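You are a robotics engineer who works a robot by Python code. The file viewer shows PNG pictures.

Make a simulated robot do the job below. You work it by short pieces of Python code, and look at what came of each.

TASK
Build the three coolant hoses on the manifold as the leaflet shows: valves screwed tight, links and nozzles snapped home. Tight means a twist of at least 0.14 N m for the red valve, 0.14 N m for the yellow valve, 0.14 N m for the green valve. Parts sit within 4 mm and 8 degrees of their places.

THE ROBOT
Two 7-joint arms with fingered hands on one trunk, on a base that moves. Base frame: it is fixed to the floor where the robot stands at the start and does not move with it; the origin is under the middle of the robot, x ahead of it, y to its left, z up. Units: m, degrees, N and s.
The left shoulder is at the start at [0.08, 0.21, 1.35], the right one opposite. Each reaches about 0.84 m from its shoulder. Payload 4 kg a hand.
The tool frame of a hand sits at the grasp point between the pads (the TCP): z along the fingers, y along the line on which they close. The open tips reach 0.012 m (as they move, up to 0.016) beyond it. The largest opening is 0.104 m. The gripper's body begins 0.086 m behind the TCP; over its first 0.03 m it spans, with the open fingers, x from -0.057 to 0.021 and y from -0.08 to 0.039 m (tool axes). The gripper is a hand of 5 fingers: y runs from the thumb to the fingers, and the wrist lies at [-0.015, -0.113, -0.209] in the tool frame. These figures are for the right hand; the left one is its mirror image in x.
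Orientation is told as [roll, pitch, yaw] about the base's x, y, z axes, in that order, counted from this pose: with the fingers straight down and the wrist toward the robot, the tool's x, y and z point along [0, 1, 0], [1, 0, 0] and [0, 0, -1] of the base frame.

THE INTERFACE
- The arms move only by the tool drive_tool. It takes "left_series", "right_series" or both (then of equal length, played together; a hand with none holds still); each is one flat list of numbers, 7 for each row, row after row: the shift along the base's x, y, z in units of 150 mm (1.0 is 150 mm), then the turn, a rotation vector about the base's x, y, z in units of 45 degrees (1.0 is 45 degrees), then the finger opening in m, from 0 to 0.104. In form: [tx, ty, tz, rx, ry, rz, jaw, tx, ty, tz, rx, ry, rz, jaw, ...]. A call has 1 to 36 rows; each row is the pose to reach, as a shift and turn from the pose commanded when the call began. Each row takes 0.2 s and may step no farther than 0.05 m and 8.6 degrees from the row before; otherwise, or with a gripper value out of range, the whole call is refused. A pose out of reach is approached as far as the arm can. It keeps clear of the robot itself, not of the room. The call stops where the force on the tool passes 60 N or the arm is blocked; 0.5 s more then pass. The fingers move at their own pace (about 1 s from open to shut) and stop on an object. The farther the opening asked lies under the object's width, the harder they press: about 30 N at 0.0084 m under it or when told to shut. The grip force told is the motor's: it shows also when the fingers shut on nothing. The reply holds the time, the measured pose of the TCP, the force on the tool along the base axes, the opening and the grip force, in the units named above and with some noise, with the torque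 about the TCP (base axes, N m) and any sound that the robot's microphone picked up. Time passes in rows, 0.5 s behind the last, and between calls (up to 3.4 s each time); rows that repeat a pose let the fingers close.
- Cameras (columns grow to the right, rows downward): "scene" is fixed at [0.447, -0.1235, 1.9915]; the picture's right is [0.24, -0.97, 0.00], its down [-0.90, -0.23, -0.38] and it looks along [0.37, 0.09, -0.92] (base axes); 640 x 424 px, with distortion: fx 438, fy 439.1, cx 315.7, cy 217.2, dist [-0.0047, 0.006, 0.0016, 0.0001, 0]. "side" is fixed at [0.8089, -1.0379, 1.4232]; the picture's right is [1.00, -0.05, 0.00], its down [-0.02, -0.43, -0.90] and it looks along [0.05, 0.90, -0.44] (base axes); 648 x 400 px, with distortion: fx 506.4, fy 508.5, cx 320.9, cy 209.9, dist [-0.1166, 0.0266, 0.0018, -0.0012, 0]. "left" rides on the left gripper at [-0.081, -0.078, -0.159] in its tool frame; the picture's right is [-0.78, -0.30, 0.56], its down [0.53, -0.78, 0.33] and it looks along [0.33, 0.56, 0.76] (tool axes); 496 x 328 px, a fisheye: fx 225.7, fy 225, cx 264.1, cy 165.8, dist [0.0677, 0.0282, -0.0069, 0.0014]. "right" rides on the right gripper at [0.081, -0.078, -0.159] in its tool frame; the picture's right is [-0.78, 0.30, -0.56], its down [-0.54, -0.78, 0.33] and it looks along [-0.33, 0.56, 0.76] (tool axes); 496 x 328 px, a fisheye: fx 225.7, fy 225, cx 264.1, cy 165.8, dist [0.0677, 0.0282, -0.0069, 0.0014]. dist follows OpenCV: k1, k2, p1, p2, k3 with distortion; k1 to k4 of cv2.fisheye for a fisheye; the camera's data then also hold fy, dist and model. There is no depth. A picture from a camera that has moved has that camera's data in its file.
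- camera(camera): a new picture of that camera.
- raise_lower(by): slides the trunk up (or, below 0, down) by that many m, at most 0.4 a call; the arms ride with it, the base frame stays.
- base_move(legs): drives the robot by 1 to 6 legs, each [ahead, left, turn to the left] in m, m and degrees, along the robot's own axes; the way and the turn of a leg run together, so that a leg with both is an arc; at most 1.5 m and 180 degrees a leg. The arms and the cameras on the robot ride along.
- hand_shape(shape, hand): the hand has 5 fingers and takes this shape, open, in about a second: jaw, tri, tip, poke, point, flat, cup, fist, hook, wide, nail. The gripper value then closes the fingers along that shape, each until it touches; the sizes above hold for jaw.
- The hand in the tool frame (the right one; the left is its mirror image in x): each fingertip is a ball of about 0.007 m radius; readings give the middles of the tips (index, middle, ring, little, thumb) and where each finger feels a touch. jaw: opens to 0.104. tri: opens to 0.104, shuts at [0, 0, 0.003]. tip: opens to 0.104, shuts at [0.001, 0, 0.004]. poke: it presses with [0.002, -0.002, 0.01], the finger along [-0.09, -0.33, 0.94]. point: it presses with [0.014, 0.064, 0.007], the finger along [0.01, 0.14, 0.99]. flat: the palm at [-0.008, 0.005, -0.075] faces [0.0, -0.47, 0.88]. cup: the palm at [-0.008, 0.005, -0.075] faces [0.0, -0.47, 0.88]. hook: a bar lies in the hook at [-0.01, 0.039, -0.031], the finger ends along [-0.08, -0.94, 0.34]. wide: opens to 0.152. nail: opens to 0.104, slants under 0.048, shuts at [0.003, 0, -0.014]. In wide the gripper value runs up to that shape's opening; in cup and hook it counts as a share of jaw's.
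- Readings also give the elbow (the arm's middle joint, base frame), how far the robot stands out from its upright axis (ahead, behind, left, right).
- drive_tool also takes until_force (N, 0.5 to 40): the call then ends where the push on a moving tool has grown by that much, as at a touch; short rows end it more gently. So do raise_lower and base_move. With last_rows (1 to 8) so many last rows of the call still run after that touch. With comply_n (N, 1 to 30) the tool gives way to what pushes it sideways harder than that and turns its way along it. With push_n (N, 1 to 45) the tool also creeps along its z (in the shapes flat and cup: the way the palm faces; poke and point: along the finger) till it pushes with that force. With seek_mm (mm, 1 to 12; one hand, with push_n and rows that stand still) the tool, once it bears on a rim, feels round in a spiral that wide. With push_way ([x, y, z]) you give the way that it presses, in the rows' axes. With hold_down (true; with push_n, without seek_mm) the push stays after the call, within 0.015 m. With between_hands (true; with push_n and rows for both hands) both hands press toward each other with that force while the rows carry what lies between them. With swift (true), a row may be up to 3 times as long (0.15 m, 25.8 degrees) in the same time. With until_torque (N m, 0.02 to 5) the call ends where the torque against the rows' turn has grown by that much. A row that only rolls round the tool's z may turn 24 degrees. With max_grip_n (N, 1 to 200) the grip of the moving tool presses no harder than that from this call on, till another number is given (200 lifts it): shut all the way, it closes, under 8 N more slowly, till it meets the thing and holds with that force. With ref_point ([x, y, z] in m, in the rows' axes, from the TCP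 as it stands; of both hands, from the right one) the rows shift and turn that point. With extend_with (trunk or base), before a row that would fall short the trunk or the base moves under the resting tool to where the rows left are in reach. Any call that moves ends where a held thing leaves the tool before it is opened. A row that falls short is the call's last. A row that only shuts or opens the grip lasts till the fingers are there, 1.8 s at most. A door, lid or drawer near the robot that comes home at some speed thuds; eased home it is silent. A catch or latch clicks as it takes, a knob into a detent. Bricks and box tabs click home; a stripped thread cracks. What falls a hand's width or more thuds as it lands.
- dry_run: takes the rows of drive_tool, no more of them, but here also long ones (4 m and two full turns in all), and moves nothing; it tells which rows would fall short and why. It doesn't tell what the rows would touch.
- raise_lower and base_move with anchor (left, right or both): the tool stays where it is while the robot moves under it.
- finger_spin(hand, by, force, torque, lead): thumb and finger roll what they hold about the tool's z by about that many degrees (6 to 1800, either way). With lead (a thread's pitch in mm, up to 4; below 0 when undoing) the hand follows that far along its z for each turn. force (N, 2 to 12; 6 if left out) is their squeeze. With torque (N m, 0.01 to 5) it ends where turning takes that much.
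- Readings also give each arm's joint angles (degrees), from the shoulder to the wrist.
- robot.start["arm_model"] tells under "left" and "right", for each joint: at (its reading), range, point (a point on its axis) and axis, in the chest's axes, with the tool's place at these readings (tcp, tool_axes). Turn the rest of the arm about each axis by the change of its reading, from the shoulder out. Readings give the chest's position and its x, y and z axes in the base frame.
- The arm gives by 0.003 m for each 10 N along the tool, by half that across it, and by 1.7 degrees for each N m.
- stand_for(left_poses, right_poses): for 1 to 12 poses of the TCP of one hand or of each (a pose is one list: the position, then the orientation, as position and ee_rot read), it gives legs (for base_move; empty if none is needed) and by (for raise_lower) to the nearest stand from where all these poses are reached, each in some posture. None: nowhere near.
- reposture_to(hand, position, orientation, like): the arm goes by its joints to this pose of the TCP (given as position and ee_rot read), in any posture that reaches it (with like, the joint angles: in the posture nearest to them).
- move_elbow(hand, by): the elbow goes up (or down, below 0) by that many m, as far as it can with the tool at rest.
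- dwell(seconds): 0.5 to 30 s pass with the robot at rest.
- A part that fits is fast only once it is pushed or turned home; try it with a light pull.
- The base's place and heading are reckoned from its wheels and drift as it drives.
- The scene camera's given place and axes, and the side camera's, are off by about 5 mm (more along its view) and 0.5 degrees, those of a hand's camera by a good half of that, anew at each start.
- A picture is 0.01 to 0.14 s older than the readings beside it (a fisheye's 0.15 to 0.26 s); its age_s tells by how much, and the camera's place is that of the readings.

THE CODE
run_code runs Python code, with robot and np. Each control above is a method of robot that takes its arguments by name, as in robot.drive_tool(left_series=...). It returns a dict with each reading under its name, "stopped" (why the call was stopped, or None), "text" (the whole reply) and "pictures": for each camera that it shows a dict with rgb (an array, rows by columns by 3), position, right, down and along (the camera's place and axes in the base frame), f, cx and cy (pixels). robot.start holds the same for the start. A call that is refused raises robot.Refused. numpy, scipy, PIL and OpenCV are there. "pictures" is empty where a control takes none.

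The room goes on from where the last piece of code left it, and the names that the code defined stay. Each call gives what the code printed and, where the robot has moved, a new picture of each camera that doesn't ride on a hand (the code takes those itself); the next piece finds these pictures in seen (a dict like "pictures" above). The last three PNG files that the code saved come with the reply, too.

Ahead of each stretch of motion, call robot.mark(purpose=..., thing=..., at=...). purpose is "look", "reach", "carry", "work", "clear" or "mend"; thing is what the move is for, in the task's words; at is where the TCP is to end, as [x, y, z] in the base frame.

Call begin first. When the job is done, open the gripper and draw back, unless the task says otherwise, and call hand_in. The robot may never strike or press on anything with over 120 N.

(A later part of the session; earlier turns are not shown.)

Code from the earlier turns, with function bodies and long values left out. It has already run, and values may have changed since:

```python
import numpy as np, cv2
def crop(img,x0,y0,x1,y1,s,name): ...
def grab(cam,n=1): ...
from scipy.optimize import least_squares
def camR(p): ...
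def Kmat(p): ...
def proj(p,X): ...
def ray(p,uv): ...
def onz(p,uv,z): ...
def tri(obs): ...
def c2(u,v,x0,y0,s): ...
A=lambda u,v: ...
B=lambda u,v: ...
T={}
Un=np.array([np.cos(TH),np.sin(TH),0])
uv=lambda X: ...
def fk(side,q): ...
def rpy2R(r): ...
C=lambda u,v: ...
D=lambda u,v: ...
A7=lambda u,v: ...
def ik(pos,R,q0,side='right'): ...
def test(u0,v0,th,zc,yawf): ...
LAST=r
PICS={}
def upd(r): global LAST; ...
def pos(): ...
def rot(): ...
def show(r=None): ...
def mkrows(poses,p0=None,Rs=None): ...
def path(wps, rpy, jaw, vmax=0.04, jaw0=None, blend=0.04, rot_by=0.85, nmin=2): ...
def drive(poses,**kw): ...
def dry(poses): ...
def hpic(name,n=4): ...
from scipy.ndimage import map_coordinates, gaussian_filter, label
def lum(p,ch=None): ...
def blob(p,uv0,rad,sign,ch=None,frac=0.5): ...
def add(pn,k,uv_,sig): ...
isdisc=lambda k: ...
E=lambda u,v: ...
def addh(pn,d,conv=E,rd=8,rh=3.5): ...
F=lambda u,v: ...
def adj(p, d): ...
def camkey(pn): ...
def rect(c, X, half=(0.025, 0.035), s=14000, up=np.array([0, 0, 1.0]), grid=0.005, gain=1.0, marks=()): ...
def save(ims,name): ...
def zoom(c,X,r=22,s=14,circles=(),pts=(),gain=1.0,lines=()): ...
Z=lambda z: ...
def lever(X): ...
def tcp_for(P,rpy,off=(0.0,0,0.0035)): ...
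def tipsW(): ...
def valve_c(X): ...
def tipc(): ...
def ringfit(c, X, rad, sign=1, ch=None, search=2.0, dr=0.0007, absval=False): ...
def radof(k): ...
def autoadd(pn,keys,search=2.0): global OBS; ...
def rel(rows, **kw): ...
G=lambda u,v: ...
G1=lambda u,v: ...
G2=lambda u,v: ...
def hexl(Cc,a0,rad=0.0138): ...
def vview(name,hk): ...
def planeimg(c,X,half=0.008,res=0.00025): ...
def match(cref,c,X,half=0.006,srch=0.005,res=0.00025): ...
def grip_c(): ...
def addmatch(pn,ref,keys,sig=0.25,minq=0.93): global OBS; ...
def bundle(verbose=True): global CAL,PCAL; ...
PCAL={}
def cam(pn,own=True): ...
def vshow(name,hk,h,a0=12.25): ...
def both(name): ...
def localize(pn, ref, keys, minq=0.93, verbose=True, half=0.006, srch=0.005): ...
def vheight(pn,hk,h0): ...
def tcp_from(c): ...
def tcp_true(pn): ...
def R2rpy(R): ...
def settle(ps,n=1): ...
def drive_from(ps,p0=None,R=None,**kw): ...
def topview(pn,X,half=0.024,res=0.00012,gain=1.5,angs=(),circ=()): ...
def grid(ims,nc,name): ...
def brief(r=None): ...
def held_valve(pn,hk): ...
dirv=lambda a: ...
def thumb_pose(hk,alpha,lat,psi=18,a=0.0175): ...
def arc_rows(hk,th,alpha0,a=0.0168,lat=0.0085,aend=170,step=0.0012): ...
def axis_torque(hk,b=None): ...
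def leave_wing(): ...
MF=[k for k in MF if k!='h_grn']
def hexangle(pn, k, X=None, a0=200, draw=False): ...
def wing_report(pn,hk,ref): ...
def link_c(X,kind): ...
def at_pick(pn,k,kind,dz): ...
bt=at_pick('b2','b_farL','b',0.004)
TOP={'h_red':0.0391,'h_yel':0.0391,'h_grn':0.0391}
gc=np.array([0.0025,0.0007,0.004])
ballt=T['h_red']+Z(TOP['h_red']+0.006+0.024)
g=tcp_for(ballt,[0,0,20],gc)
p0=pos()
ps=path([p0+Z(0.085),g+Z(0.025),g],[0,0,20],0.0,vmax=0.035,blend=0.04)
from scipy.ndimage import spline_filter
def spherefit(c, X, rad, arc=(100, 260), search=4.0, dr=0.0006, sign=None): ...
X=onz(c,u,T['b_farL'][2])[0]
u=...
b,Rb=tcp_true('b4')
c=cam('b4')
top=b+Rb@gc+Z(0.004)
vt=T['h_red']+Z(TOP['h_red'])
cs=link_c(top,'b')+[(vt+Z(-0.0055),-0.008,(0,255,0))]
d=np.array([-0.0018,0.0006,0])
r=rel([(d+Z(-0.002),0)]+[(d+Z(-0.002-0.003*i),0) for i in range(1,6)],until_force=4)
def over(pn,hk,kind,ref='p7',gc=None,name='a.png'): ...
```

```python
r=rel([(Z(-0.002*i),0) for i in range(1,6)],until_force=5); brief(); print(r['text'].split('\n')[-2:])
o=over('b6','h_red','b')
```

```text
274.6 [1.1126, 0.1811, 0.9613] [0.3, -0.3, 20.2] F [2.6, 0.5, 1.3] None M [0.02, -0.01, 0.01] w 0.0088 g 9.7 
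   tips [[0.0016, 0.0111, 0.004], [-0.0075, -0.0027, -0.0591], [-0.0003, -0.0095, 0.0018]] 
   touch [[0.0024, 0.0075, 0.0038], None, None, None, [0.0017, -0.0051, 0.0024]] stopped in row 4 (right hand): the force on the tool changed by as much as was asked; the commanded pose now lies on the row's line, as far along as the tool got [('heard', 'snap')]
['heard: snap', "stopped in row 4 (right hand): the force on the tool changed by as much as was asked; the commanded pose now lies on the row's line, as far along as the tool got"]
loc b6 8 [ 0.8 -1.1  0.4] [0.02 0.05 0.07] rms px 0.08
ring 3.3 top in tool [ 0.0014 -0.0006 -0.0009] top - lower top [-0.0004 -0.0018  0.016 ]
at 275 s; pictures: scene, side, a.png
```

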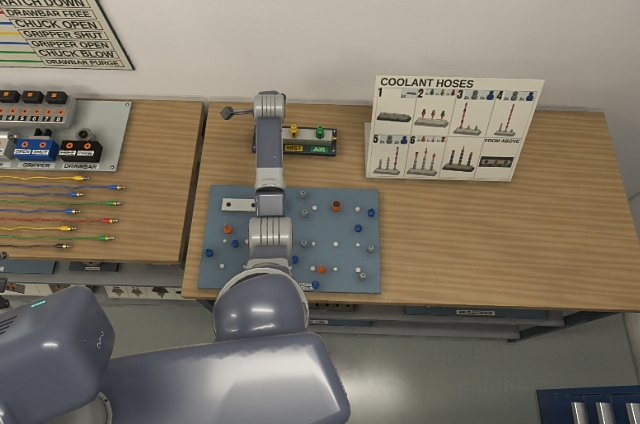

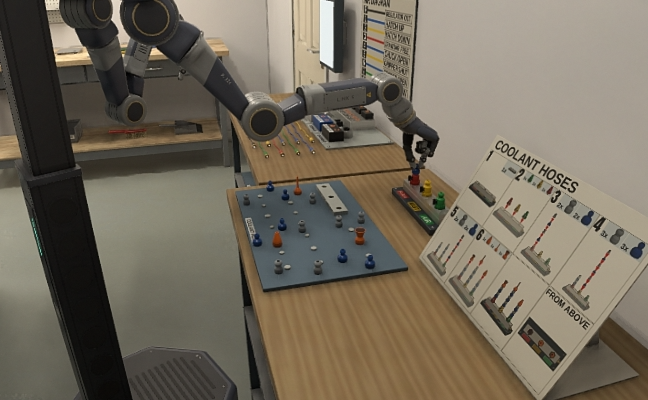

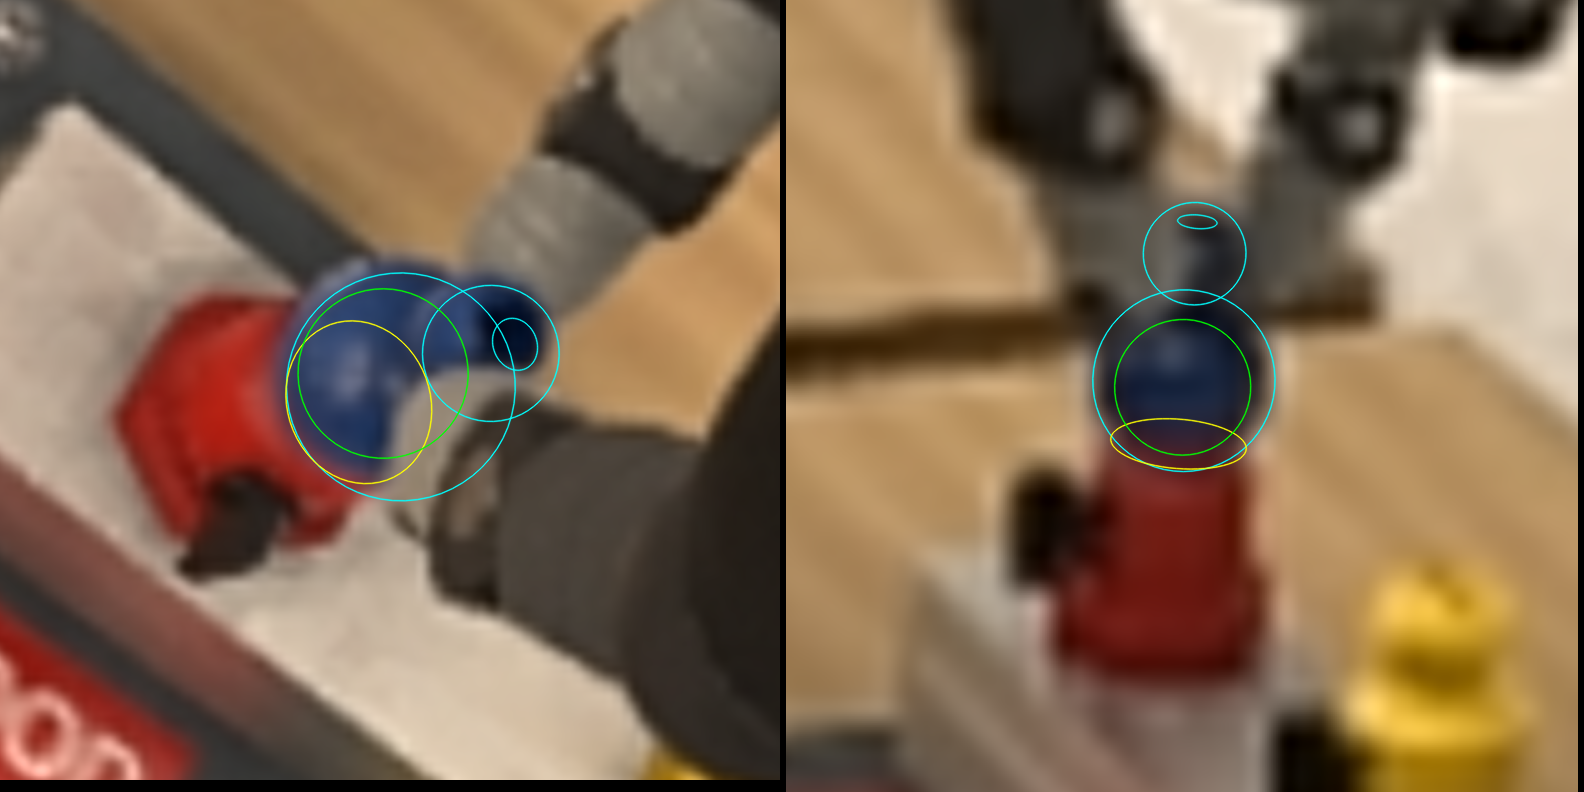

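```python
robot.mark(purpose="clear",thing="blue link",at=[float(x) for x in pos()+Z(0.02)])
r=rel([(Z(0),0.028),(Z(0.002),0.028),(Z(0.012),0.028),(Z(0.02),0.028),(Z(0.021),0.028)]); brief()
both('b7'); localize('b7','p7',MF,minq=0.8)
c=cam('b7'); vt=T['h_red']+Z(0.0391)
def axisfit(pn,hk,h0,rad,search=3):
    c=cam(pn); u,s=ringfit(c,T[hk]+Z(h0),rad,1,search=search); v=ray(c,u)[0]; o=c['position']-T[hk]
    t=-(o[:2]@v[:2])/(v[:2]@v[:2]); return o+t*v,round(s,1)
X,s=axisfit('b7','h_red',0.055,0.0023); print(X,s)
top=T['h_red']+Z(X[2]); cs=link_c(top,'b')+[(vt+Z(-0.0055),-0.008,(0,255,0))]
save([zoom(c,top+Z(-0.015),r=30,s=13,circles=cs,gain=1.6),zoom(cam('SDb7'),top+Z(-0.015),r=18,s=22,circles=cs,gain=1.4)],'a.png')
```

```text
276.9 [1.112, 0.182, 0.9822] [0.0, 0.1, 20.3] F [0.4, 0.3, 0.2] None M [0.0, 0.01, 0.03] w 0.0269 g 0.0 
   tips [[0.0001, 0.02, 0.0042], [-0.0092, -0.0043, -0.0478], [0.0008, -0.0213, 0.0029]] 
   touch None None []
loc b7 8 [ 0.8 -1.  -0.7] [0.03 0.06 0.06] rms px 0.08
[-0.0002 -0.0005  0.0581] 3.9
at 277 s; pictures: scene, side, a.png
```

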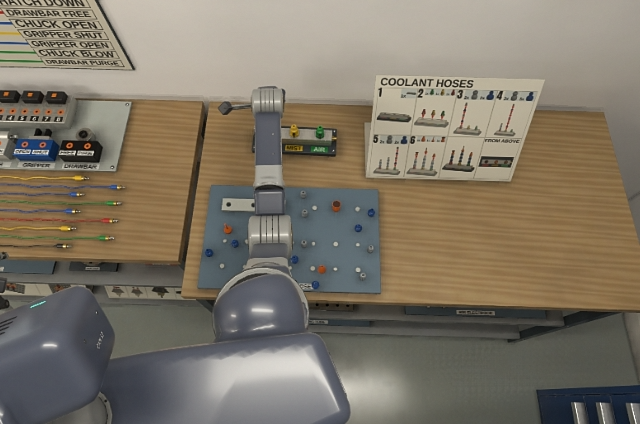

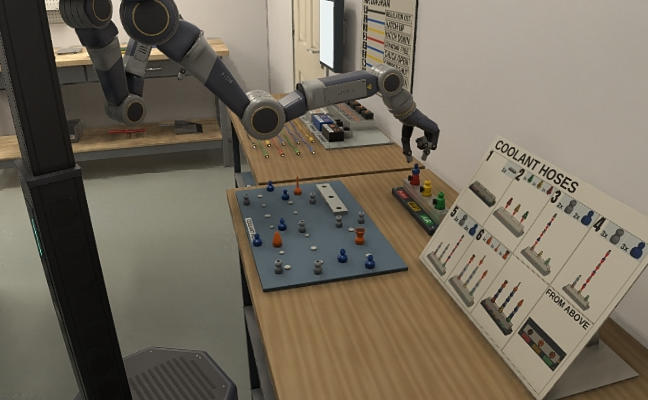

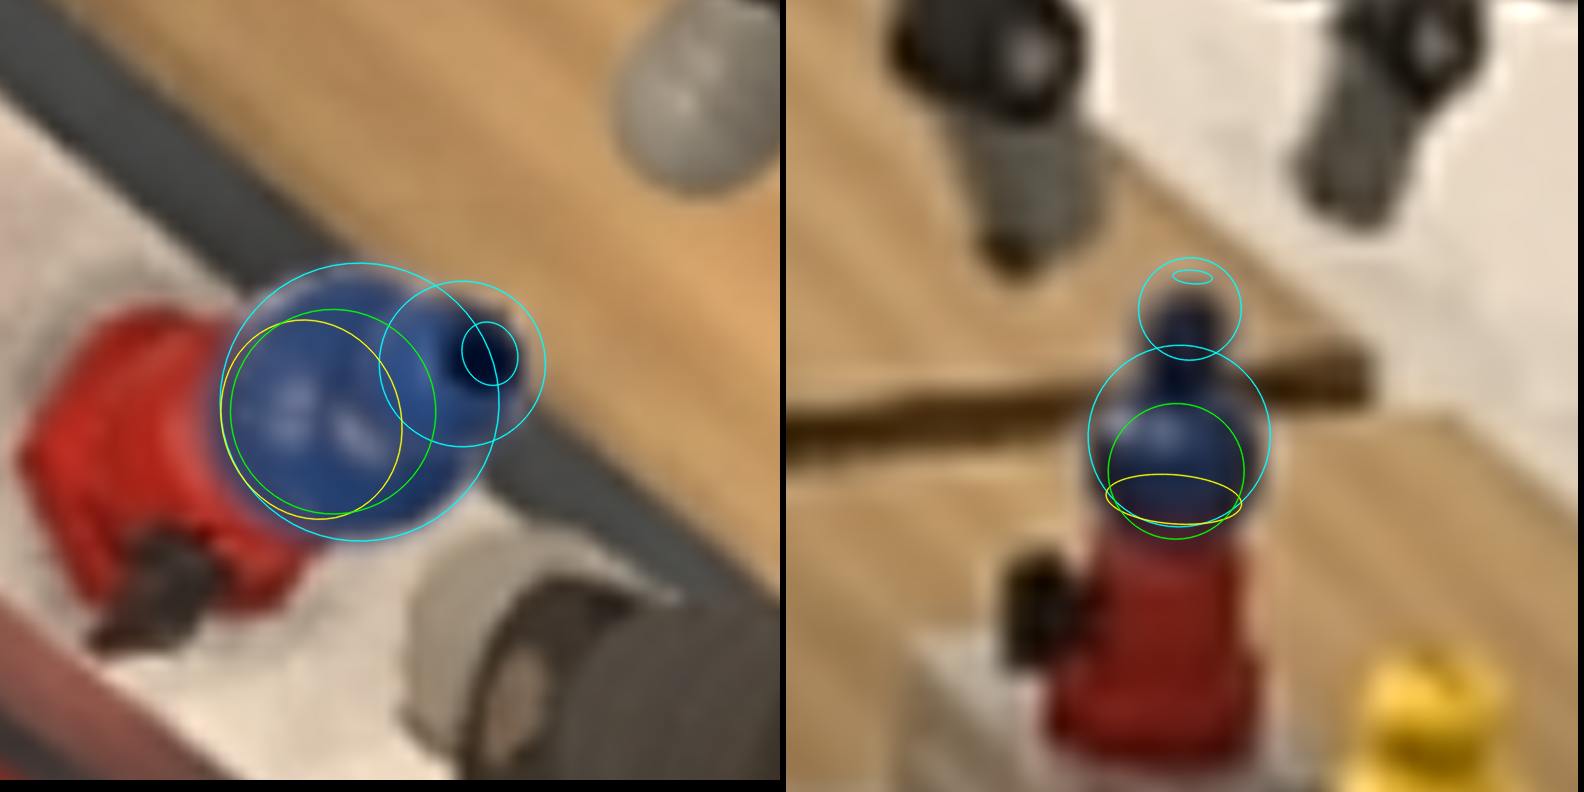

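```python
top=T['h_red']+Z(0.0557); cs=link_c(top,'b')[:3]
c2_=cam('b2'); X=T['b_farL']+np.array([-0.001,0.0006,0])
save([zoom(c,top+Z(-0.015),r=22,s=13,circles=cs,gain=2.2),zoom(cam('SDb7'),top+Z(-0.015),r=13,s=22,circles=cs,gain=1.4),zoom(c2_,X+Z(-0.015),r=22,s=13,circles=link_c(X,'b')[:3],gain=2.4)],'a.png')
```

```text
at 277 s; pictures: a.png
```

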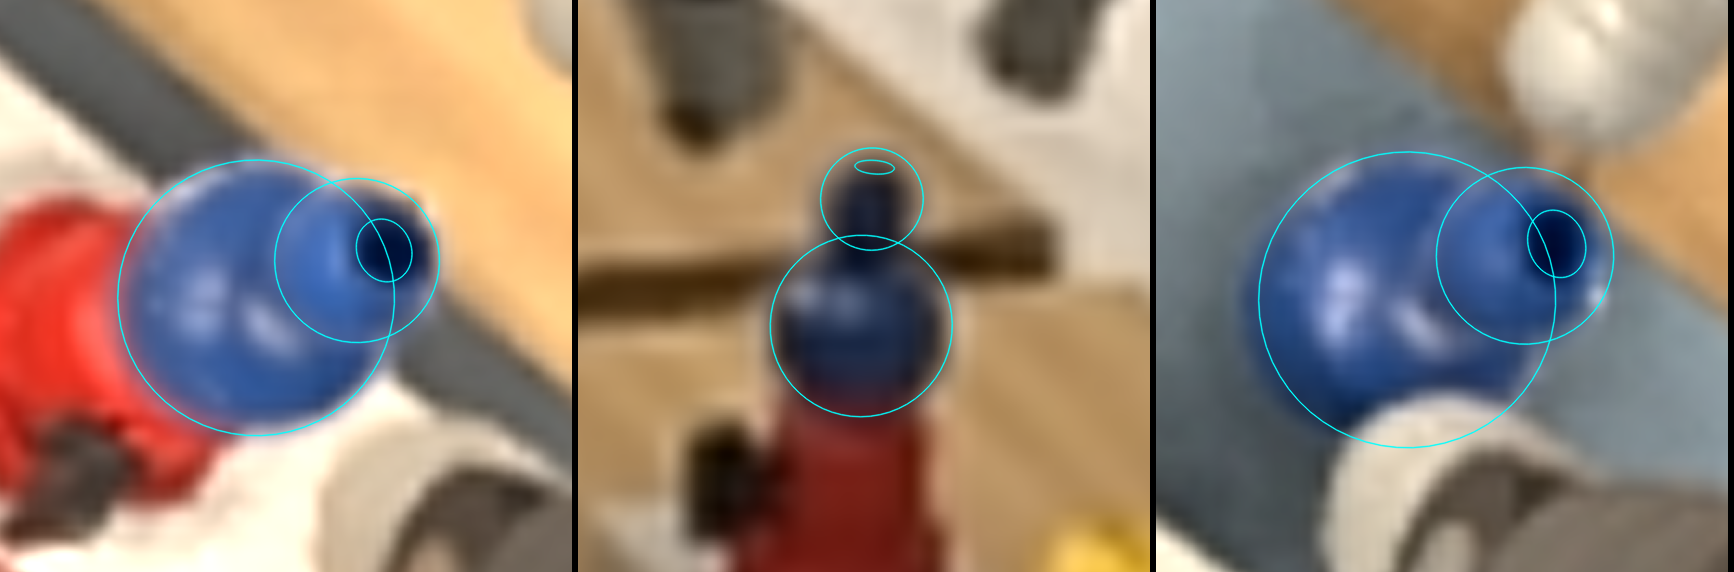

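```python
TOP['h_red']=0.0557
PARTS={k:('b' if k[0]=='b' else 'g') for k in ['b_L1','b_L2','b_mid','b_front','b_R1','b_R2','g1','g2','g3','g4','g5','g6','g7']}
PARTS.update(cone='c',flare='f',needle='n')
def seg(a,b,r0,r1,n=5): return [(np.array(a)+(np.array(b)-a)*t,r0+(r1-r0)*t) for t in np.linspace(0,1,n)]
def hand_spheres(w):
    h=w/2+0.008
    Sp=seg((0,-h,0.003),(0,-h-0.010,-0.02),0.0095,0.012)+seg((0,-h-0.010,-0.02),(0,-0.05,-0.07),0.012,0.016)
    Sp+=seg((0,h,0.004),(0,h+0.011,-0.015),0.008,0.0095)+seg((0,h+0.011,-0.015),(0.003,max(0.044,h+0.02),-0.032),0.0095,0.011)+seg((0.003,max(0.044,h+0.02),-0.032),(0.005,0.048,-0.08),0.011,0.014)
    for x,z in ((-0.011,-0.038),(-0.028,-0.045),(-0.046,-0.053)):
        Sp+=seg((x,-0.005,z-0.008),(x,0.015,z),0.009,0.01,3)+seg((x,0.015,z),(x,0.04,z-0.005),0.01,0.011,3)+seg((x,0.04,z-0.005),(x,0.04,-0.09),0.011,0.012,4)
    for x in (-0.04,-0.02,0.003):
        Sp+=seg((x,0.02,-0.10),(x,-0.062,-0.105),0.02,0.02,5)
    Sp+=seg((0.081,-0.078,-0.159),(0.03,-0.1,-0.19),0.025,0.02)
    return np.array([s[0] for s in Sp]),np.array([s[1] for s in Sp])
def obstacles(skip=()):
    O=[]
    for k,kind in PARTS.items():
        if k in skip: continue
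        if kind=='n': O+=[(k,T[k],0.869,T[k][2],0.003),(k,T[k],0.869,0.889,0.011)]
        else: O.append((k,T[k],0.869,T[k][2],0.011))
    for hk in TOP:
        if hk not in skip: O.append((hk,T[hk],0.907,0.907+TOP[hk],0.012))
    return O
def clearance(poses,skip=(),held=0):
    best=(1,None)
    for i,(p,R,w) in enumerate(poses):
        Cs,rs=hand_spheres(max(w,0.01))
        if held: Cs=np.vstack([Cs,[0,0,held-0.009]]); rs=np.r_[rs,0.012]
        W=p+Cs@R.T
        for k,X,z0,z1,rad in obstacles(skip):
            dr=np.maximum(np.hypot(*(W[:,:2]-X[:2]).T)-rad,0); dz=np.maximum(W[:,2]-z1,0); dmin=(np.hypot(dr,dz)-rs).min()
            if dmin<best[0]: best=(round(float(dmin),4),k,i)
    return best
for k in PARTS:
    res=[]
    for yaw in (-10,5,20,35,50,65):
        g=T[k].copy(); g[2]=0.896; R=rpy2R([0,0,yaw])
        t=robot.dry_run(right_series=mkrows([(g+Z(0.075),R,0.03),(g,R,0.03)]))['text']
        res.append(f"{yaw}:{'ok' if t.startswith('every') else 'NO'}/{clearance([(g,R,0.03)],skip=(k,))[0]*1000:.0f}")
    print(k,res)
```

```text
b_L1 ['-10:ok/26', '5:ok/28', '20:ok/27', '35:ok/26', '50:ok/30', '65:ok/32']
b_L2 ['-10:ok/17', '5:ok/12', '20:ok/2', '35:ok/-7', '50:ok/-5', '65:ok/5']
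b_mid ['-10:ok/2', '5:ok/5', '20:ok/11', '35:ok/18', '50:ok/25', '65:ok/25']
b_front ['-10:ok/-5', '5:ok/-3', '20:ok/3', '35:ok/10', '50:ok/18', '65:ok/25']
b_R1 ['-10:ok/12', '5:ok/18', '20:ok/21', '35:ok/18', '50:ok/19', '65:ok/22']
b_R2 ['-10:ok/13', '5:ok/17', '20:ok/23', '35:ok/30', '50:ok/37', '65:ok/43']
g1 ['-10:ok/52', '5:ok/47', '20:ok/47', '35:ok/51', '50:ok/49', '65:ok/50']
g2 ['-10:ok/27', '5:ok/31', '20:ok/37', '35:ok/44', '50:ok/49', '65:ok/42']
g3 ['-10:ok/2', '5:ok/5', '20:ok/10', '35:ok/17', '50:ok/24', '65:ok/30']
g4 ['-10:ok/16', '5:ok/11', '20:ok/9', '35:ok/11', '50:ok/16', '65:ok/24']
g5 ['-10:ok/15', '5:ok/11', '20:ok/9', '35:ok/11', '50:ok/16', '65:ok/22']
g6 ['-10:ok/26', '5:ok/27', '20:ok/31', '35:ok/38', '50:ok/44', '65:ok/45']
g7 ['-10:ok/28', '5:ok/27', '20:ok/21', '35:ok/18', '50:ok/18', '65:ok/23']
cone ['-10:ok/-1', '5:ok/0', '20:ok/4', '35:ok/10', '50:ok/17', '65:ok/24']
flare ['-10:ok/54', '5:ok/51', '20:ok/44', '35:ok/38', '50:ok/35', '65:ok/34']
needle ['-10:ok/15', '5:ok/8', '20:ok/3', '35:ok/-1', '50:ok/-1', '65:ok/2']
at 277 s; pictures: scene, side
```

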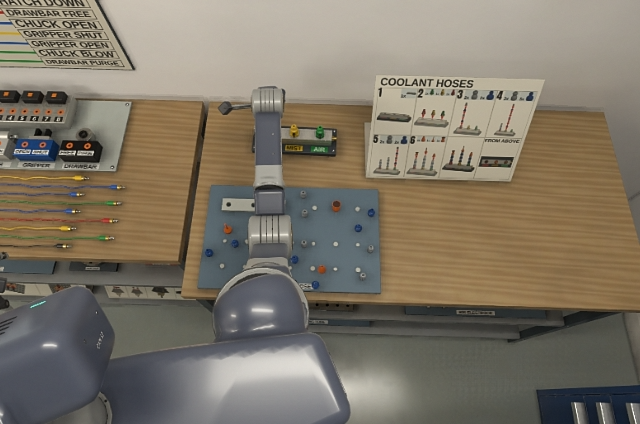

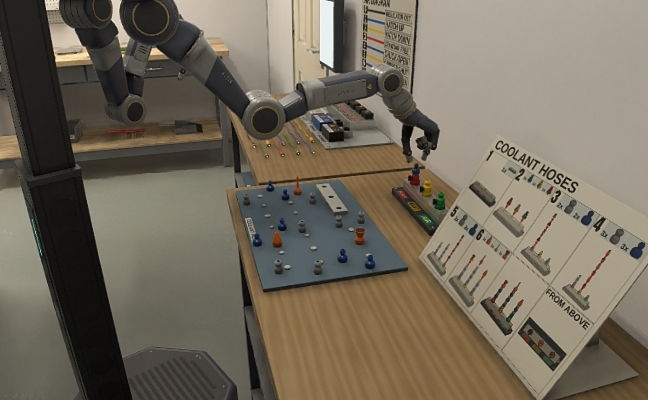

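```python
from scipy.ndimage import binary_fill_holes
def chroma(c,kind):
    f=c['rgbf']; s=f.sum(2)+30
    return (f[...,2]-0.5*(f[...,0]+f[...,1]))/s if kind=='b' else (f[...,0]-0.5*(f[...,1]+f[...,2]))/s
def sil_spheres(kind):
    if kind=='b': return [(-0.004,0.006),(-0.008,0.0045),(-0.0205,0.0107)]
    if kind=='c': return [(-0.002-0.0255*t,0.0045+0.0065*t) for t in np.linspace(0,1,8)]
    if kind=='n': return [(-0.001-0.03*t,0.002+0.0008*t) for t in np.linspace(0,1,14)]+[(-0.034,0.005),(-0.038,0.008),(-0.044,0.0108)]
    if kind=='f': return [(-0.027,0.0108),(-0.02,0.008),(-0.012,0.007),(-0.006,0.008)]
def silfit(c,X,kind='b',tips=None,tilt=False,thr=None,ret=False):
    # fit the top point's x, y (and the lean) of a coloured part to its outline
    s=4; q=proj(c,X+Z(-0.014))[0]; R_=36; g=np.arange(-R_*s,R_*s+1)/s; UU,VV=np.meshgrid(g+q[0],g+q[1])
    M=map_coordinates(chroma(c,kind),[VV,UU],order=1,mode='nearest')
    thr=thr or (0.115 if kind=='b' else 0.21)
    m=M>thr; lb,n=label(m); 
    cnt=np.bincount(lb[np.hypot(UU-q[0],VV-q[1])<9].ravel(),minlength=n+1); cnt[0]=0; m=binary_fill_holes(lb==np.argmax(cnt))
    obs=gaussian_filter(m.astype(float),3)
    w=np.ones_like(obs)
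    if tips is not None:
        for P_,rad in tips:
            u=proj(c,P_)[0]; rp=rad/np.linalg.norm(P_-c['position'])*c['f']*1.05; w[np.hypot(UU-u[0],VV-u[1])<rp]=0
    def model(x):
        sd=np.full(UU.shape,1e3); lean=np.array([x[2],x[3],0]) if tilt else np.zeros(3)
        for dz,rad in sil_spheres(kind):
            P_=X+[x[0],x[1],dz]+lean*dz/-0.02; u=proj(c,P_)[0]; d=P_-c['position']; dn=d/np.linalg.norm(d); e1=np.cross(dn,[0,0,1.]); e1/=np.linalg.norm(e1); e2=np.cross(dn,e1)
            J=np.c_[proj(c,P_+e1*0.001)[0]-u,proj(c,P_+e2*0.001)[0]-u]*1000; Ji=np.linalg.inv(J)
            a=Ji[0,0]*(UU-u[0])+Ji[0,1]*(VV-u[1]); b_=Ji[1,0]*(UU-u[0])+Ji[1,1]*(VV-u[1])
            sd=np.minimum(sd,np.hypot(a,b_)-rad-x[-1])
        return 1/(1+np.exp(np.clip(sd/0.0004,-30,30)))
    sub=(slice(None,None,2),slice(None,None,2))
    n_=5 if tilt else 3
    f=lambda x:np.r_[((model(x)-obs)*w)[sub].ravel(),x[-1]/0.0003,(x[2:4]/0.002 if tilt else [])]
    rr=least_squares(f,np.zeros(n_),x_scale=1e-3,diff_step=None,jac='2-point',max_nfev=30)
    return X+[rr.x[0],rr.x[1],0],rr.x[2:],np.sqrt(2*rr.cost)
def thumbmask(pn):
    b,Rb=tcp_true(pn); t=PICS[pn][1]['tips'][4]
    return [(b+Rb@t,0.0105),(b+Rb@(t+[0,-0.004,-0.01]),0.011),(b+Rb@(t+[0,-0.009,-0.02]),0.012)]
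for pn,X in (('b7',T['h_red']+Z(0.0557)),('b1',T['b_farL']),('b2',T['b_farL']),('p1',T['b_farL']),('p2',T['b_farL']),('p2',T['b_L2']),('b3',T['b_farL'])):
    Y,ex,e_=silfit(cam(pn),X,'b',thumbmask(pn)); print(pn,np.round((Y-X)*1000,2),np.round(ex*1000,2),round(e_,1))
DZ={'b':0.004,'g':0.0055}
def go_pick(k,yaw,thing,dz=None,w=0.028,nat=(0.0012,0,0.0036),front=0.0,lift=0.075):
    kind=PARTS[k]; dz=DZ[kind] if dz is None else dz
    g=tcp_for(T[k]+Z(-dz),[0,0,yaw],nat); p0=pos()
    wps=[]
    if front: wps.append(p0-Un*front+Z(0.002))
    wps+=[np.r_[g[:2],0.896+lift],g]
    ps=path(wps,[0,0,yaw],w,vmax=0.045,blend=0.04,rot_by=0.75)
    cl=clearance(ps[1:],skip=(k,)); print('rows',len(ps),'clearance',cl)
    assert cl[0]>0.004
    t=dry(ps); assert t.startswith('every'),t
    robot.mark(purpose="reach",thing=thing,at=[float(x) for x in g])
    r=drive(settle(ps)); print('landed',np.round((pos()-g)*1000,1),LAST['right_ee_rot'],LAST['right_force'],r['stopped'])
    pn='k_'+k; both(pn); PCAL[pn]=np.zeros(6); c=cam(pn); b,Rb=tcp_true(pn)
    X=T[k]+Z(0.5*(b[2]-pos()[2]))
    if kind=='g': u,s=ringfit(c,X,0.003,1,search=5); X=onz(c,u,X[2])[0]
    else: X,ex,s=silfit(c,X,kind,thumbmask(pn))
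    bt=(X+Z(-dz)-b)@Rb
    print('fit',round(float(s),1),'shift',np.round((X-T[k])*1000,1),'grip point in tool',bt,'by readings',(T[k]+Z(-dz)-pos())@rot())
    cs=link_c(X,kind)[:3] if kind in 'bg' else [(X+Z(z),-rd) for z,rd in sil_spheres(kind)[::2]+sil_spheres(kind)[-1:]]
    save([zoom(c,X+Z(-0.01),r=36,s=7,circles=cs+tipc(),gain=1.7),zoom(cam('SD'+pn),X+Z(-0.005),r=18,s=14,circles=cs+tipc(),gain=1.5)],'pick.png')
    return bt
bt=go_pick('g2',20,"grey link",w=0.03)
```

```text
b7 [ 0.23 -0.64  0.  ] [-1.24] 5.4
b1 [-1.62 -0.7   0.  ] [-0.62] 4.3
b2 [-2.21  0.75  0.  ] [-0.44] 4.3
p1 [-0.26 -0.23  0.  ] [-0.89] 4.4
p2 [-0.57 -0.4   0.  ] [-0.73] 5.0
p2 [-0.58  0.39  0.  ] [-0.43] 2.2
b3 [-2.08  0.47  0.  ] [-0.23] 3.6
rows 10 clearance (0.0062, 'h_red', 0)
landed [-0.3  0.5 -0.5] [-0.2, 0.0, 19.8] [0.3, 0.7, 0.4] None
fit 4.0 shift [-0.4  0.2 -0. ] grip point in tool [0.0018 0.0007 0.0031] by readings [0.0006 0.0001 0.0031]
at 280 s; pictures: scene, side, pick.png
```

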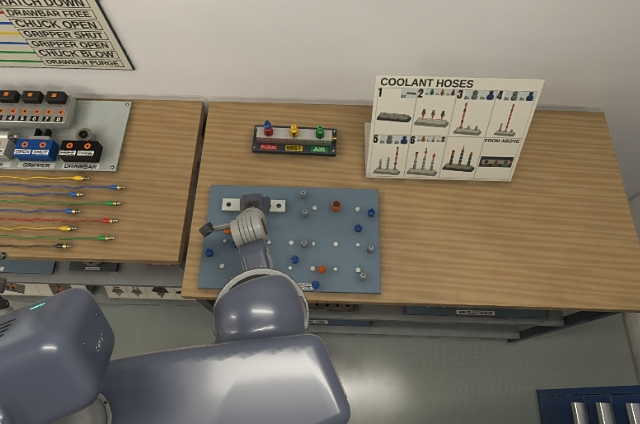

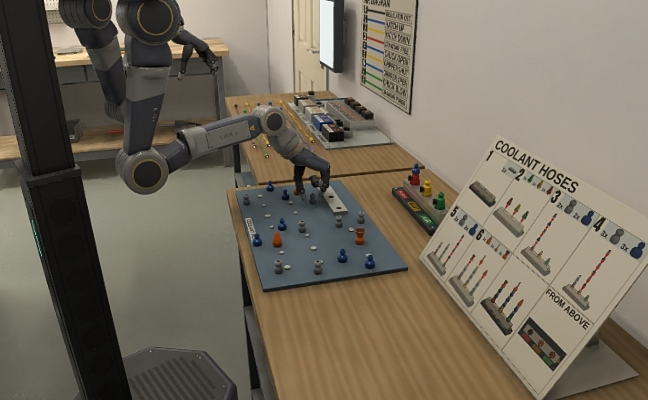

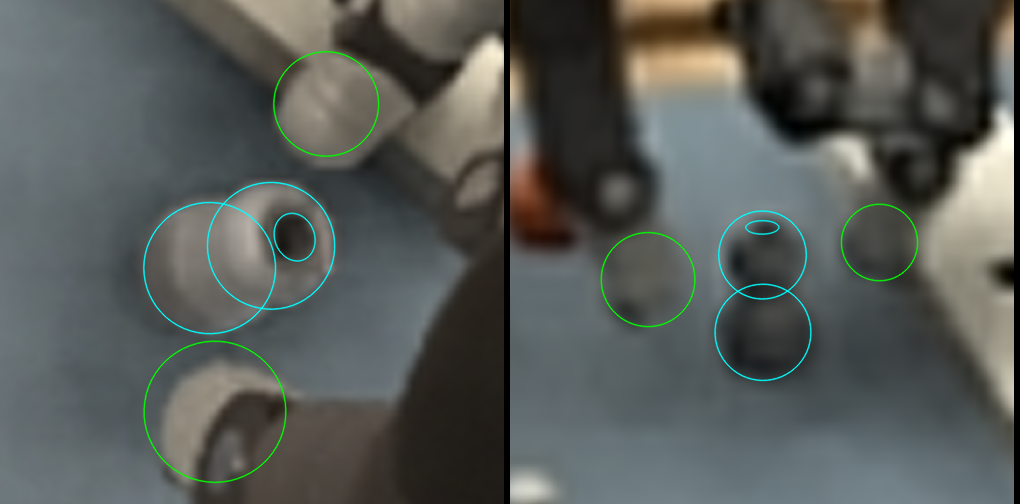

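```python
def close_on(bt,want,nat=(0.0014,0.0002,0.0036),w=0.024,force=12):
    d=rot()@(bt-np.array(nat))
    assert np.linalg.norm(d)<0.005
    rows=[(d,w),(d,0.0)] if np.linalg.norm(d)>0.0009 else [((0,0,0),0.0)]
    r=rel(rows,max_grip_n=force); tc=grip_c()
    print('grip',LAST['right_grasp_force'],LAST['right_grip_width'],tc.tolist(),r.get('heard'))
    assert len(tc)==2 and abs(np.linalg.norm(tc[0]-tc[1])-want)<0.0035
    return tc.mean(0)
INC={'b':0.0166,'g':0.0175}
def carry(k,hk,thing,gc,dz=None,length=0.0285,yaw=20,gap=0.004,front=0.09):
    kind=PARTS[k]; dz=DZ[kind] if dz is None else dz
    gc=np.array([0.0022,0.5*gc[1],0.004])
    pt=T[hk]+Z(TOP[hk]+gap+length-dz); g=tcp_for(pt,[0,0,yaw],gc); p0=pos()
    wps=[p0+Z(0.075)]
    if front and np.linalg.norm((g-Un*front-p0)[:2])>0.08: wps.append(g-Un*front+Z(0.012))
    wps+=[g+Z(0.014),g]
    ps=path(wps,[0,0,yaw],0.0,vmax=0.042,blend=0.035,rot_by=0.8)
    cl=clearance(ps[1:-2],skip=(k,),held=length-dz+0.004); cl2=clearance(ps[-2:],skip=(k,hk)); print('rows',len(ps),'clearance',cl,cl2)
    assert cl[0]>0.002 and cl2[0]>0.003
    t=dry(ps); assert t.startswith('every'),t
    robot.mark(purpose="carry",thing=thing,at=[float(x) for x in g])
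    r=drive(settle(ps)); print('landed',np.round((pos()-g)*1000,1),LAST['right_ee_rot'],LAST['right_force'],r['stopped'],r.get('heard'),'grip',LAST['right_grasp_force'],grip_c().tolist())
    return hover('o_'+k,k,hk,dz)
REF={'h_red':'p7','h_yel':'y3','h_grn':'g3'}
def hover(pn,k,hk,dz,name='hover.png'):
    kind=PARTS[k]
    both(pn); localize(pn,REF[hk],MF,minq=0.8)
    b,Rb=tcp_true(pn); c=cam(pn); tc=grip_c(); assert len(tc)==2
    gz=0.5*(tc.mean(0)[2]+0.004)
    top=b+Rb@np.array([0.0027,tc.mean(0)[1],gz-dz]); vt=T[hk]+Z(TOP[hk]); t0=top.copy()
    if kind=='g':
        u,s=ringfit(c,top,0.003,1,search=3); top=onz(c,u,top[2])[0]; print('ring',round(s,1))
    print('top - lower top: picture',np.round((top-vt)*1000,1),'hand pose+touch',np.round((t0-vt)*1000,1),'readings',np.round((pos()+rot()@tc.mean(0)+Z(dz)-vt)*1000,1))
    lowr,lowd=(0.006,0.004) if kind=='g' else (0.008,0.0055)
    cs=(link_c(top,kind)[:3] if kind in 'bg' else [(top+Z(z),-rd) for z,rd in sil_spheres(kind)[:1]+sil_spheres(kind)[-1:]]+[(top,radof(k)[0])])+[(vt+Z(-lowd),-lowr,(0,255,0))]
    mid=(top+vt)/2+Z(-0.008)
    save([zoom(c,mid,r=36,s=9,circles=cs,gain=1.6),zoom(cam('SD'+pn),mid,r=18,s=18,circles=cs,gain=1.4)],name)
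    return 0.5*(top+t0)-vt
gc=close_on(bt,0.016)
o=carry('g2','h_red',"grey link",gc)
```

```text
grip 12.3 0.0102 [[0.0022, 0.0048, 0.0025], [0.0016, -0.0101, 0.0019]] None
rows 12 clearance (0.0142, 'h_red', 8) (0.0652, 'h_yel', 1)
landed [ 0.2 -1.2  0. ] [0.3, -0.1, 19.9] [0.5, 0.1, -0.2] None None grip 12.3 [[0.002, 0.0061, 0.0023], [0.0021, -0.008, 0.0023]]
loc o_g2 8 [ 0.9 -0.3 -0.6] [-0.01  0.03  0.04] rms px 0.12
ring 4.4
top - lower top: picture [ 0.4 -2.1 34.4] hand pose+touch [ 0.8 -1.3 34.4] readings [ 0.6 -1.2 34.2]
at 284 s; pictures: scene, side, hover.png
```

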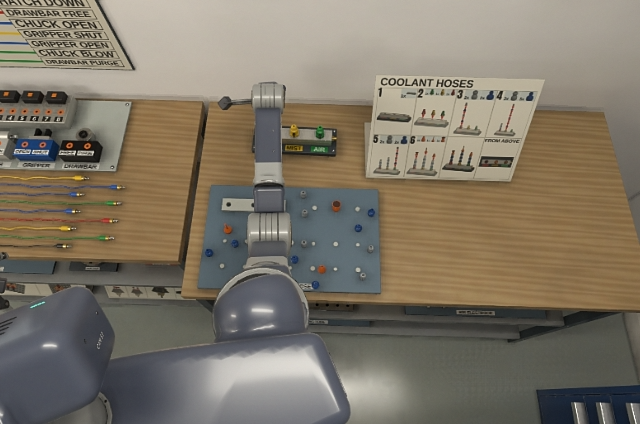

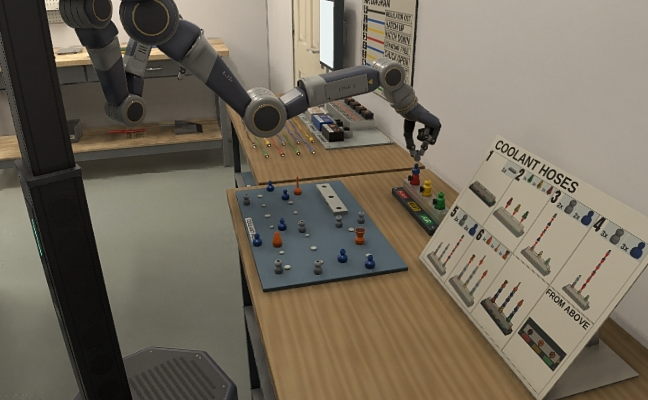

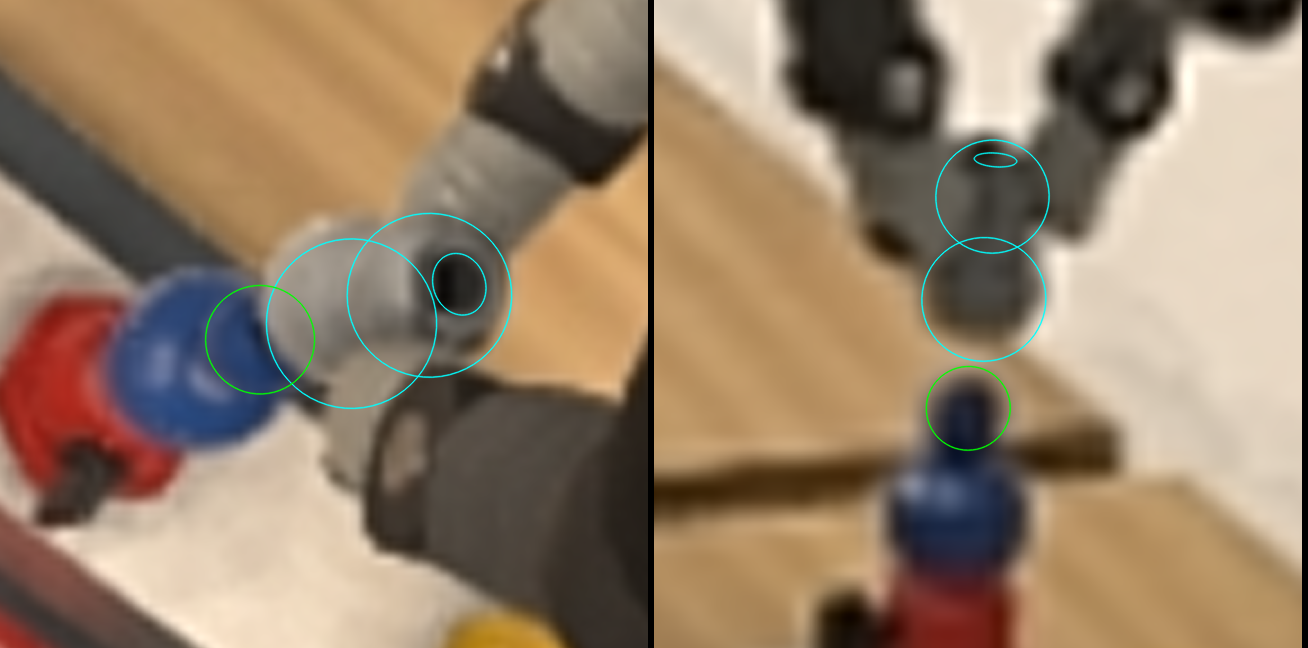

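```python
def press(hk,kind,o,thing,sock=None,inc=None,limit=7,extra=0.009):
    # o: held part's top minus the lower top; sock: the socket's sideways offset
    inc=INC[kind] if inc is None else inc
    dtop=-np.r_[o[:2],0]; ds=dtop if sock is None else -np.r_[sock,0]
    D=o[2]-inc
    zs=[0.003]+list(np.arange(0.007,D-0.002,0.004))+list(np.arange(D-0.001,D+extra,0.002))
    rows=[]
    for z in zs:
        t=np.clip((z-(D-0.006))/0.006,0,1); rows.append((ds*(1-t)+dtop*t+Z(-z),0.0))
    robot.mark(purpose="work",thing=thing,at=[float(x) for x in pos()+dtop+Z(-D)])
    p0=pos(); r=rel(rows,until_force=limit)
    print('moved',np.round((pos()-p0)*1000,1),'expected',round(-D*1000,1),'F',LAST['right_force'],'heard',r.get('heard'),'|',(r['stopped'] or '')[:40],'of',len(rows),'grip',LAST['right_grasp_force'],grip_c().tolist())
    return r.get('heard')
h=press('h_red','g',o,"grey link",sock=(0.001,-0.0003))
o2=hover('s_g2','g2','h_red',0.0055)
```

```text
moved [  1.2   0.  -22.2] expected -16.9 F [-0.9, -2.8, 5.3] heard snap |  of 9 grip 11.7 [[0.0026, 0.0037, 0.0025], [0.002, -0.0086, -0.0006]]
loc s_g2 8 [ 0.6  0.3 -0.2] [-0.03  0.    0.03] rms px 0.16
ring 4.6
top - lower top: picture [ 3.1 -1.3 12.9] hand pose+touch [ 0.8 -0.6 12.9] readings [ 0.3 -1.4 13.4]
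at 287 s; pictures: scene, side, hover.png
```

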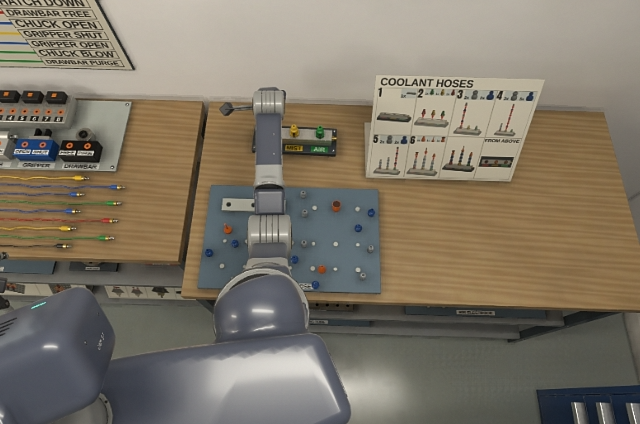

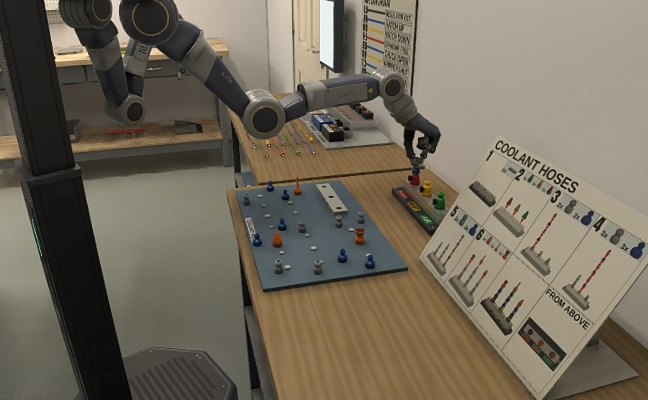

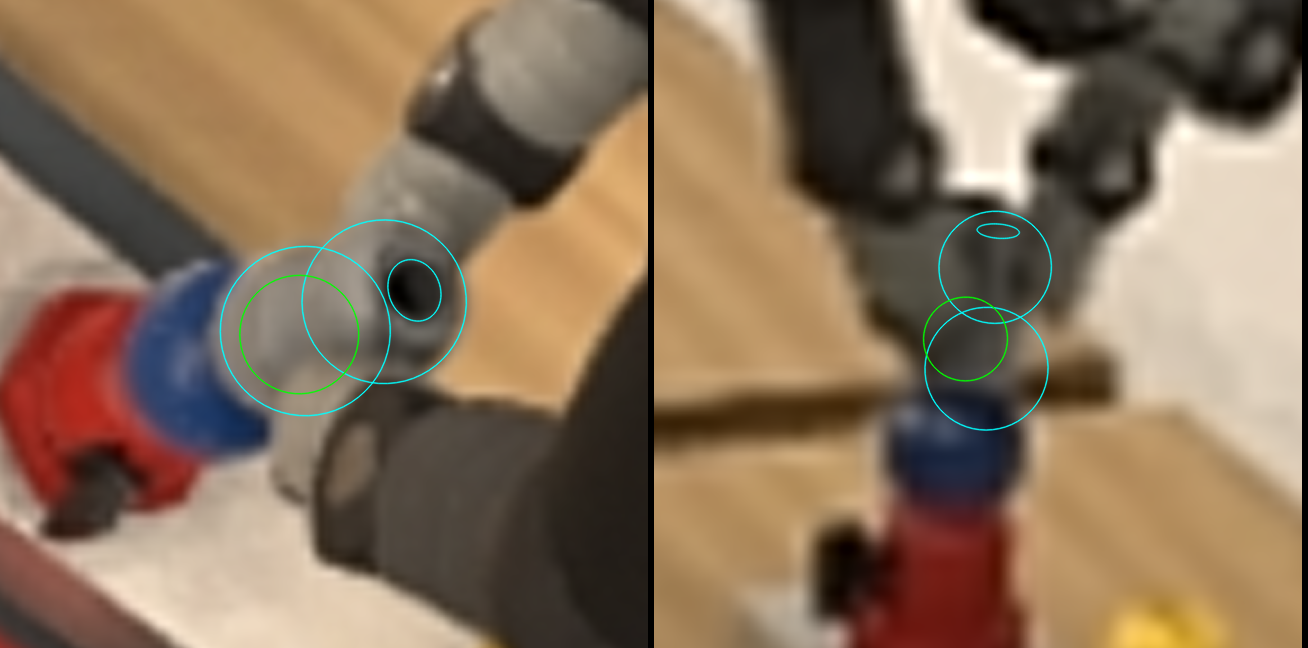

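```python
def release(hk,kind,thing,pn,inc=None,rad=None,rise=None):
    TOP[hk]+=INC[kind] if inc is None else inc
    rise=(0.907+TOP[hk]+0.019-pos()[2]) if rise is None else rise
    robot.mark(purpose="clear",thing=thing,at=[float(x) for x in pos()+Z(rise)])
    r=rel([(Z(0.0005),0.03),(Z(0.003),0.03),(Z(rise*0.6),0.03),(Z(rise),0.03)])
    print('released',pos(),LAST['right_force'],r.get('heard'),LAST.get('right_touch'))
    both(pn); localize(pn,REF[hk],MF,minq=0.8); c=cam(pn)
    top=T[hk]+Z(TOP[hk])
    if kind=='g': print('axis fit',axisfit(pn,hk,TOP[hk],0.003),'expected',TOP[hk])
    cs=link_c(top,kind)[:3] if kind in 'bg' else [(top+Z(z),-rd) for z,rd in sil_spheres(kind)[:1]+sil_spheres(kind)[-1:]]+[(top,{'f':.0095,'c':.0025,'n':.0012}[kind])]
    save([zoom(c,top+Z(-0.02),r=36,s=8,circles=cs,gain=1.7),zoom(cam('SD'+pn),top+Z(-0.025),r=24,s=12,circles=cs,gain=1.4)],'done.png')
del PARTS['g2']
release('h_red','g',"grey link",'r_g2')
```

```text
released [1.1154 0.1832 0.9945] [0.4, -0.4, 0.1] None None
loc r_g2 8 [ 0.2 -0.6  0.6] [0.02 0.05 0.08] rms px 0.08
axis fit (array([-0.0001, -0.0002,  0.0741]), np.float64(5.4)) expected 0.0732
at 290 s; pictures: scene, side, done.png
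```

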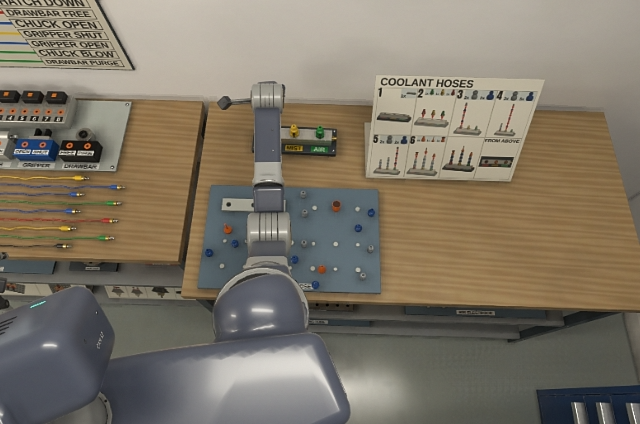

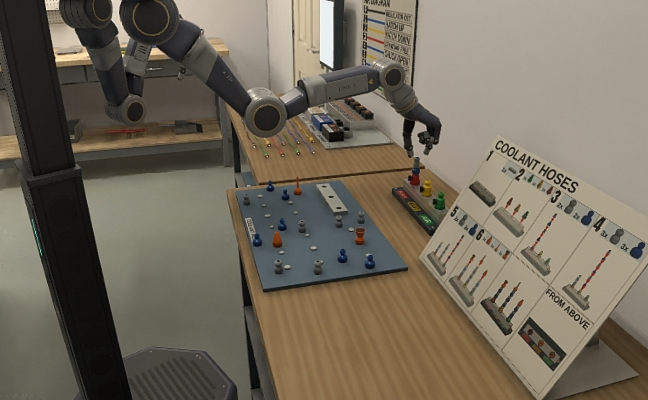

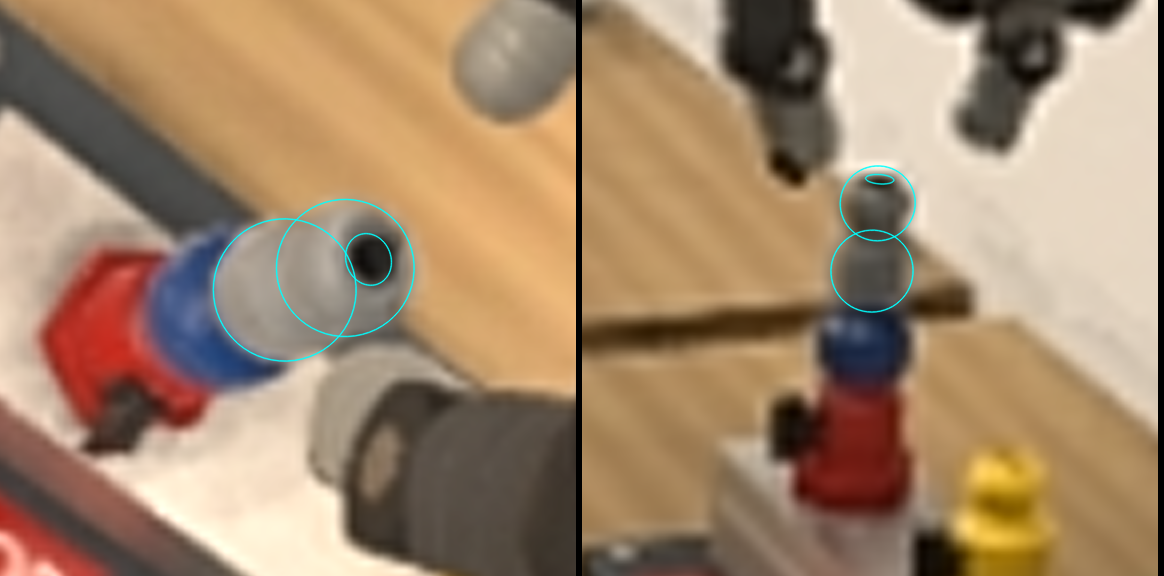

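```python
TOP['h_red']=0.074; INC['g']=0.0183
def go_pick(k,yaw,thing,hk,dz=None,w=0.028,nat=(0.0012,0,0.0036),front=0.07,lift=0.07):
    kind=PARTS[k]; dz=DZ[kind] if dz is None else dz
    g=tcp_for(T[k]+Z(-dz),[0,0,yaw],nat); p0=pos()
    zc=max(0.907+TOP[hk]+0.026,p0[2]); wps=[]
    if zc-p0[2]>0.004: wps.append(np.r_[p0[:2],zc+0.004]-Un*0.004)
    wps.append(np.r_[p0[:2],zc]-Un*front)
    wps+=[np.r_[g[:2],0.896+lift],g]
    ps=path(wps,[0,0,yaw],w,vmax=0.045,blend=0.04,rot_by=0.8)
    cl=clearance(ps,skip=(k,)); print('rows',len(ps),'clearance',cl)
    assert cl[0]>0.004
    t=dry(ps); assert t.startswith('every'),t
    robot.mark(purpose="reach",thing=thing,at=[float(x) for x in g])
    r=drive(settle(ps)); print('landed',np.round((pos()-g)*1000,1),LAST['right_ee_rot'],LAST['right_force'],r['stopped'],r.get('heard'),LAST['right_elbow'])
    return look_pick(k,dz)
def look_pick(k,dz):
    kind=PARTS[k]
    pn='k_'+k; both(pn); PCAL[pn]=np.zeros(6); c=cam(pn); b,Rb=tcp_true(pn)
    X=T[k]+Z(0.5*(b[2]-pos()[2]))
    if kind=='g': u,s=ringfit(c,X,0.003,1,search=5); X=onz(c,u,X[2])[0]
    else: X,ex,s=silfit(c,X,kind,thumbmask(pn))
    bt=(X+Z(-dz)-b)@Rb
    print('fit',round(float(s),1),'shift',np.round((X-T[k])*1000,1),'grip point in tool',bt,'by readings',(T[k]+Z(-dz)-pos())@rot())
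    cs=link_c(X,kind)[:3] if kind in 'bg' else [(X+Z(z),-rd) for z,rd in sil_spheres(kind)[:1]+sil_spheres(kind)[-1:]]+[(X,radof(k)[0])]
    save([zoom(c,X+Z(-0.01),r=36,s=8,circles=cs+tipc(),gain=1.8),zoom(cam('SD'+pn),X+Z(-0.005),r=18,s=16,circles=cs+tipc(),gain=1.5)],'pick.png')
    return bt
bt=go_pick('b_L1',20,"blue link",'h_red',w=0.026)
```

```text
rows 14 clearance (0.0088, 'h_red', 0)
landed [-2.8  1.3  0.6] [-0.1, 0.3, 20.3] [-0.1, -0.6, -0.1] None None [0.4926, -0.0776, 1.0543]
fit 5.4 shift [-3.1  0.4 -0.3] grip point in tool [ 0.0007 -0.0001  0.0038] by readings [-0.001   0.0022  0.0041]
at 293 s; pictures: scene, side, pick.png
```

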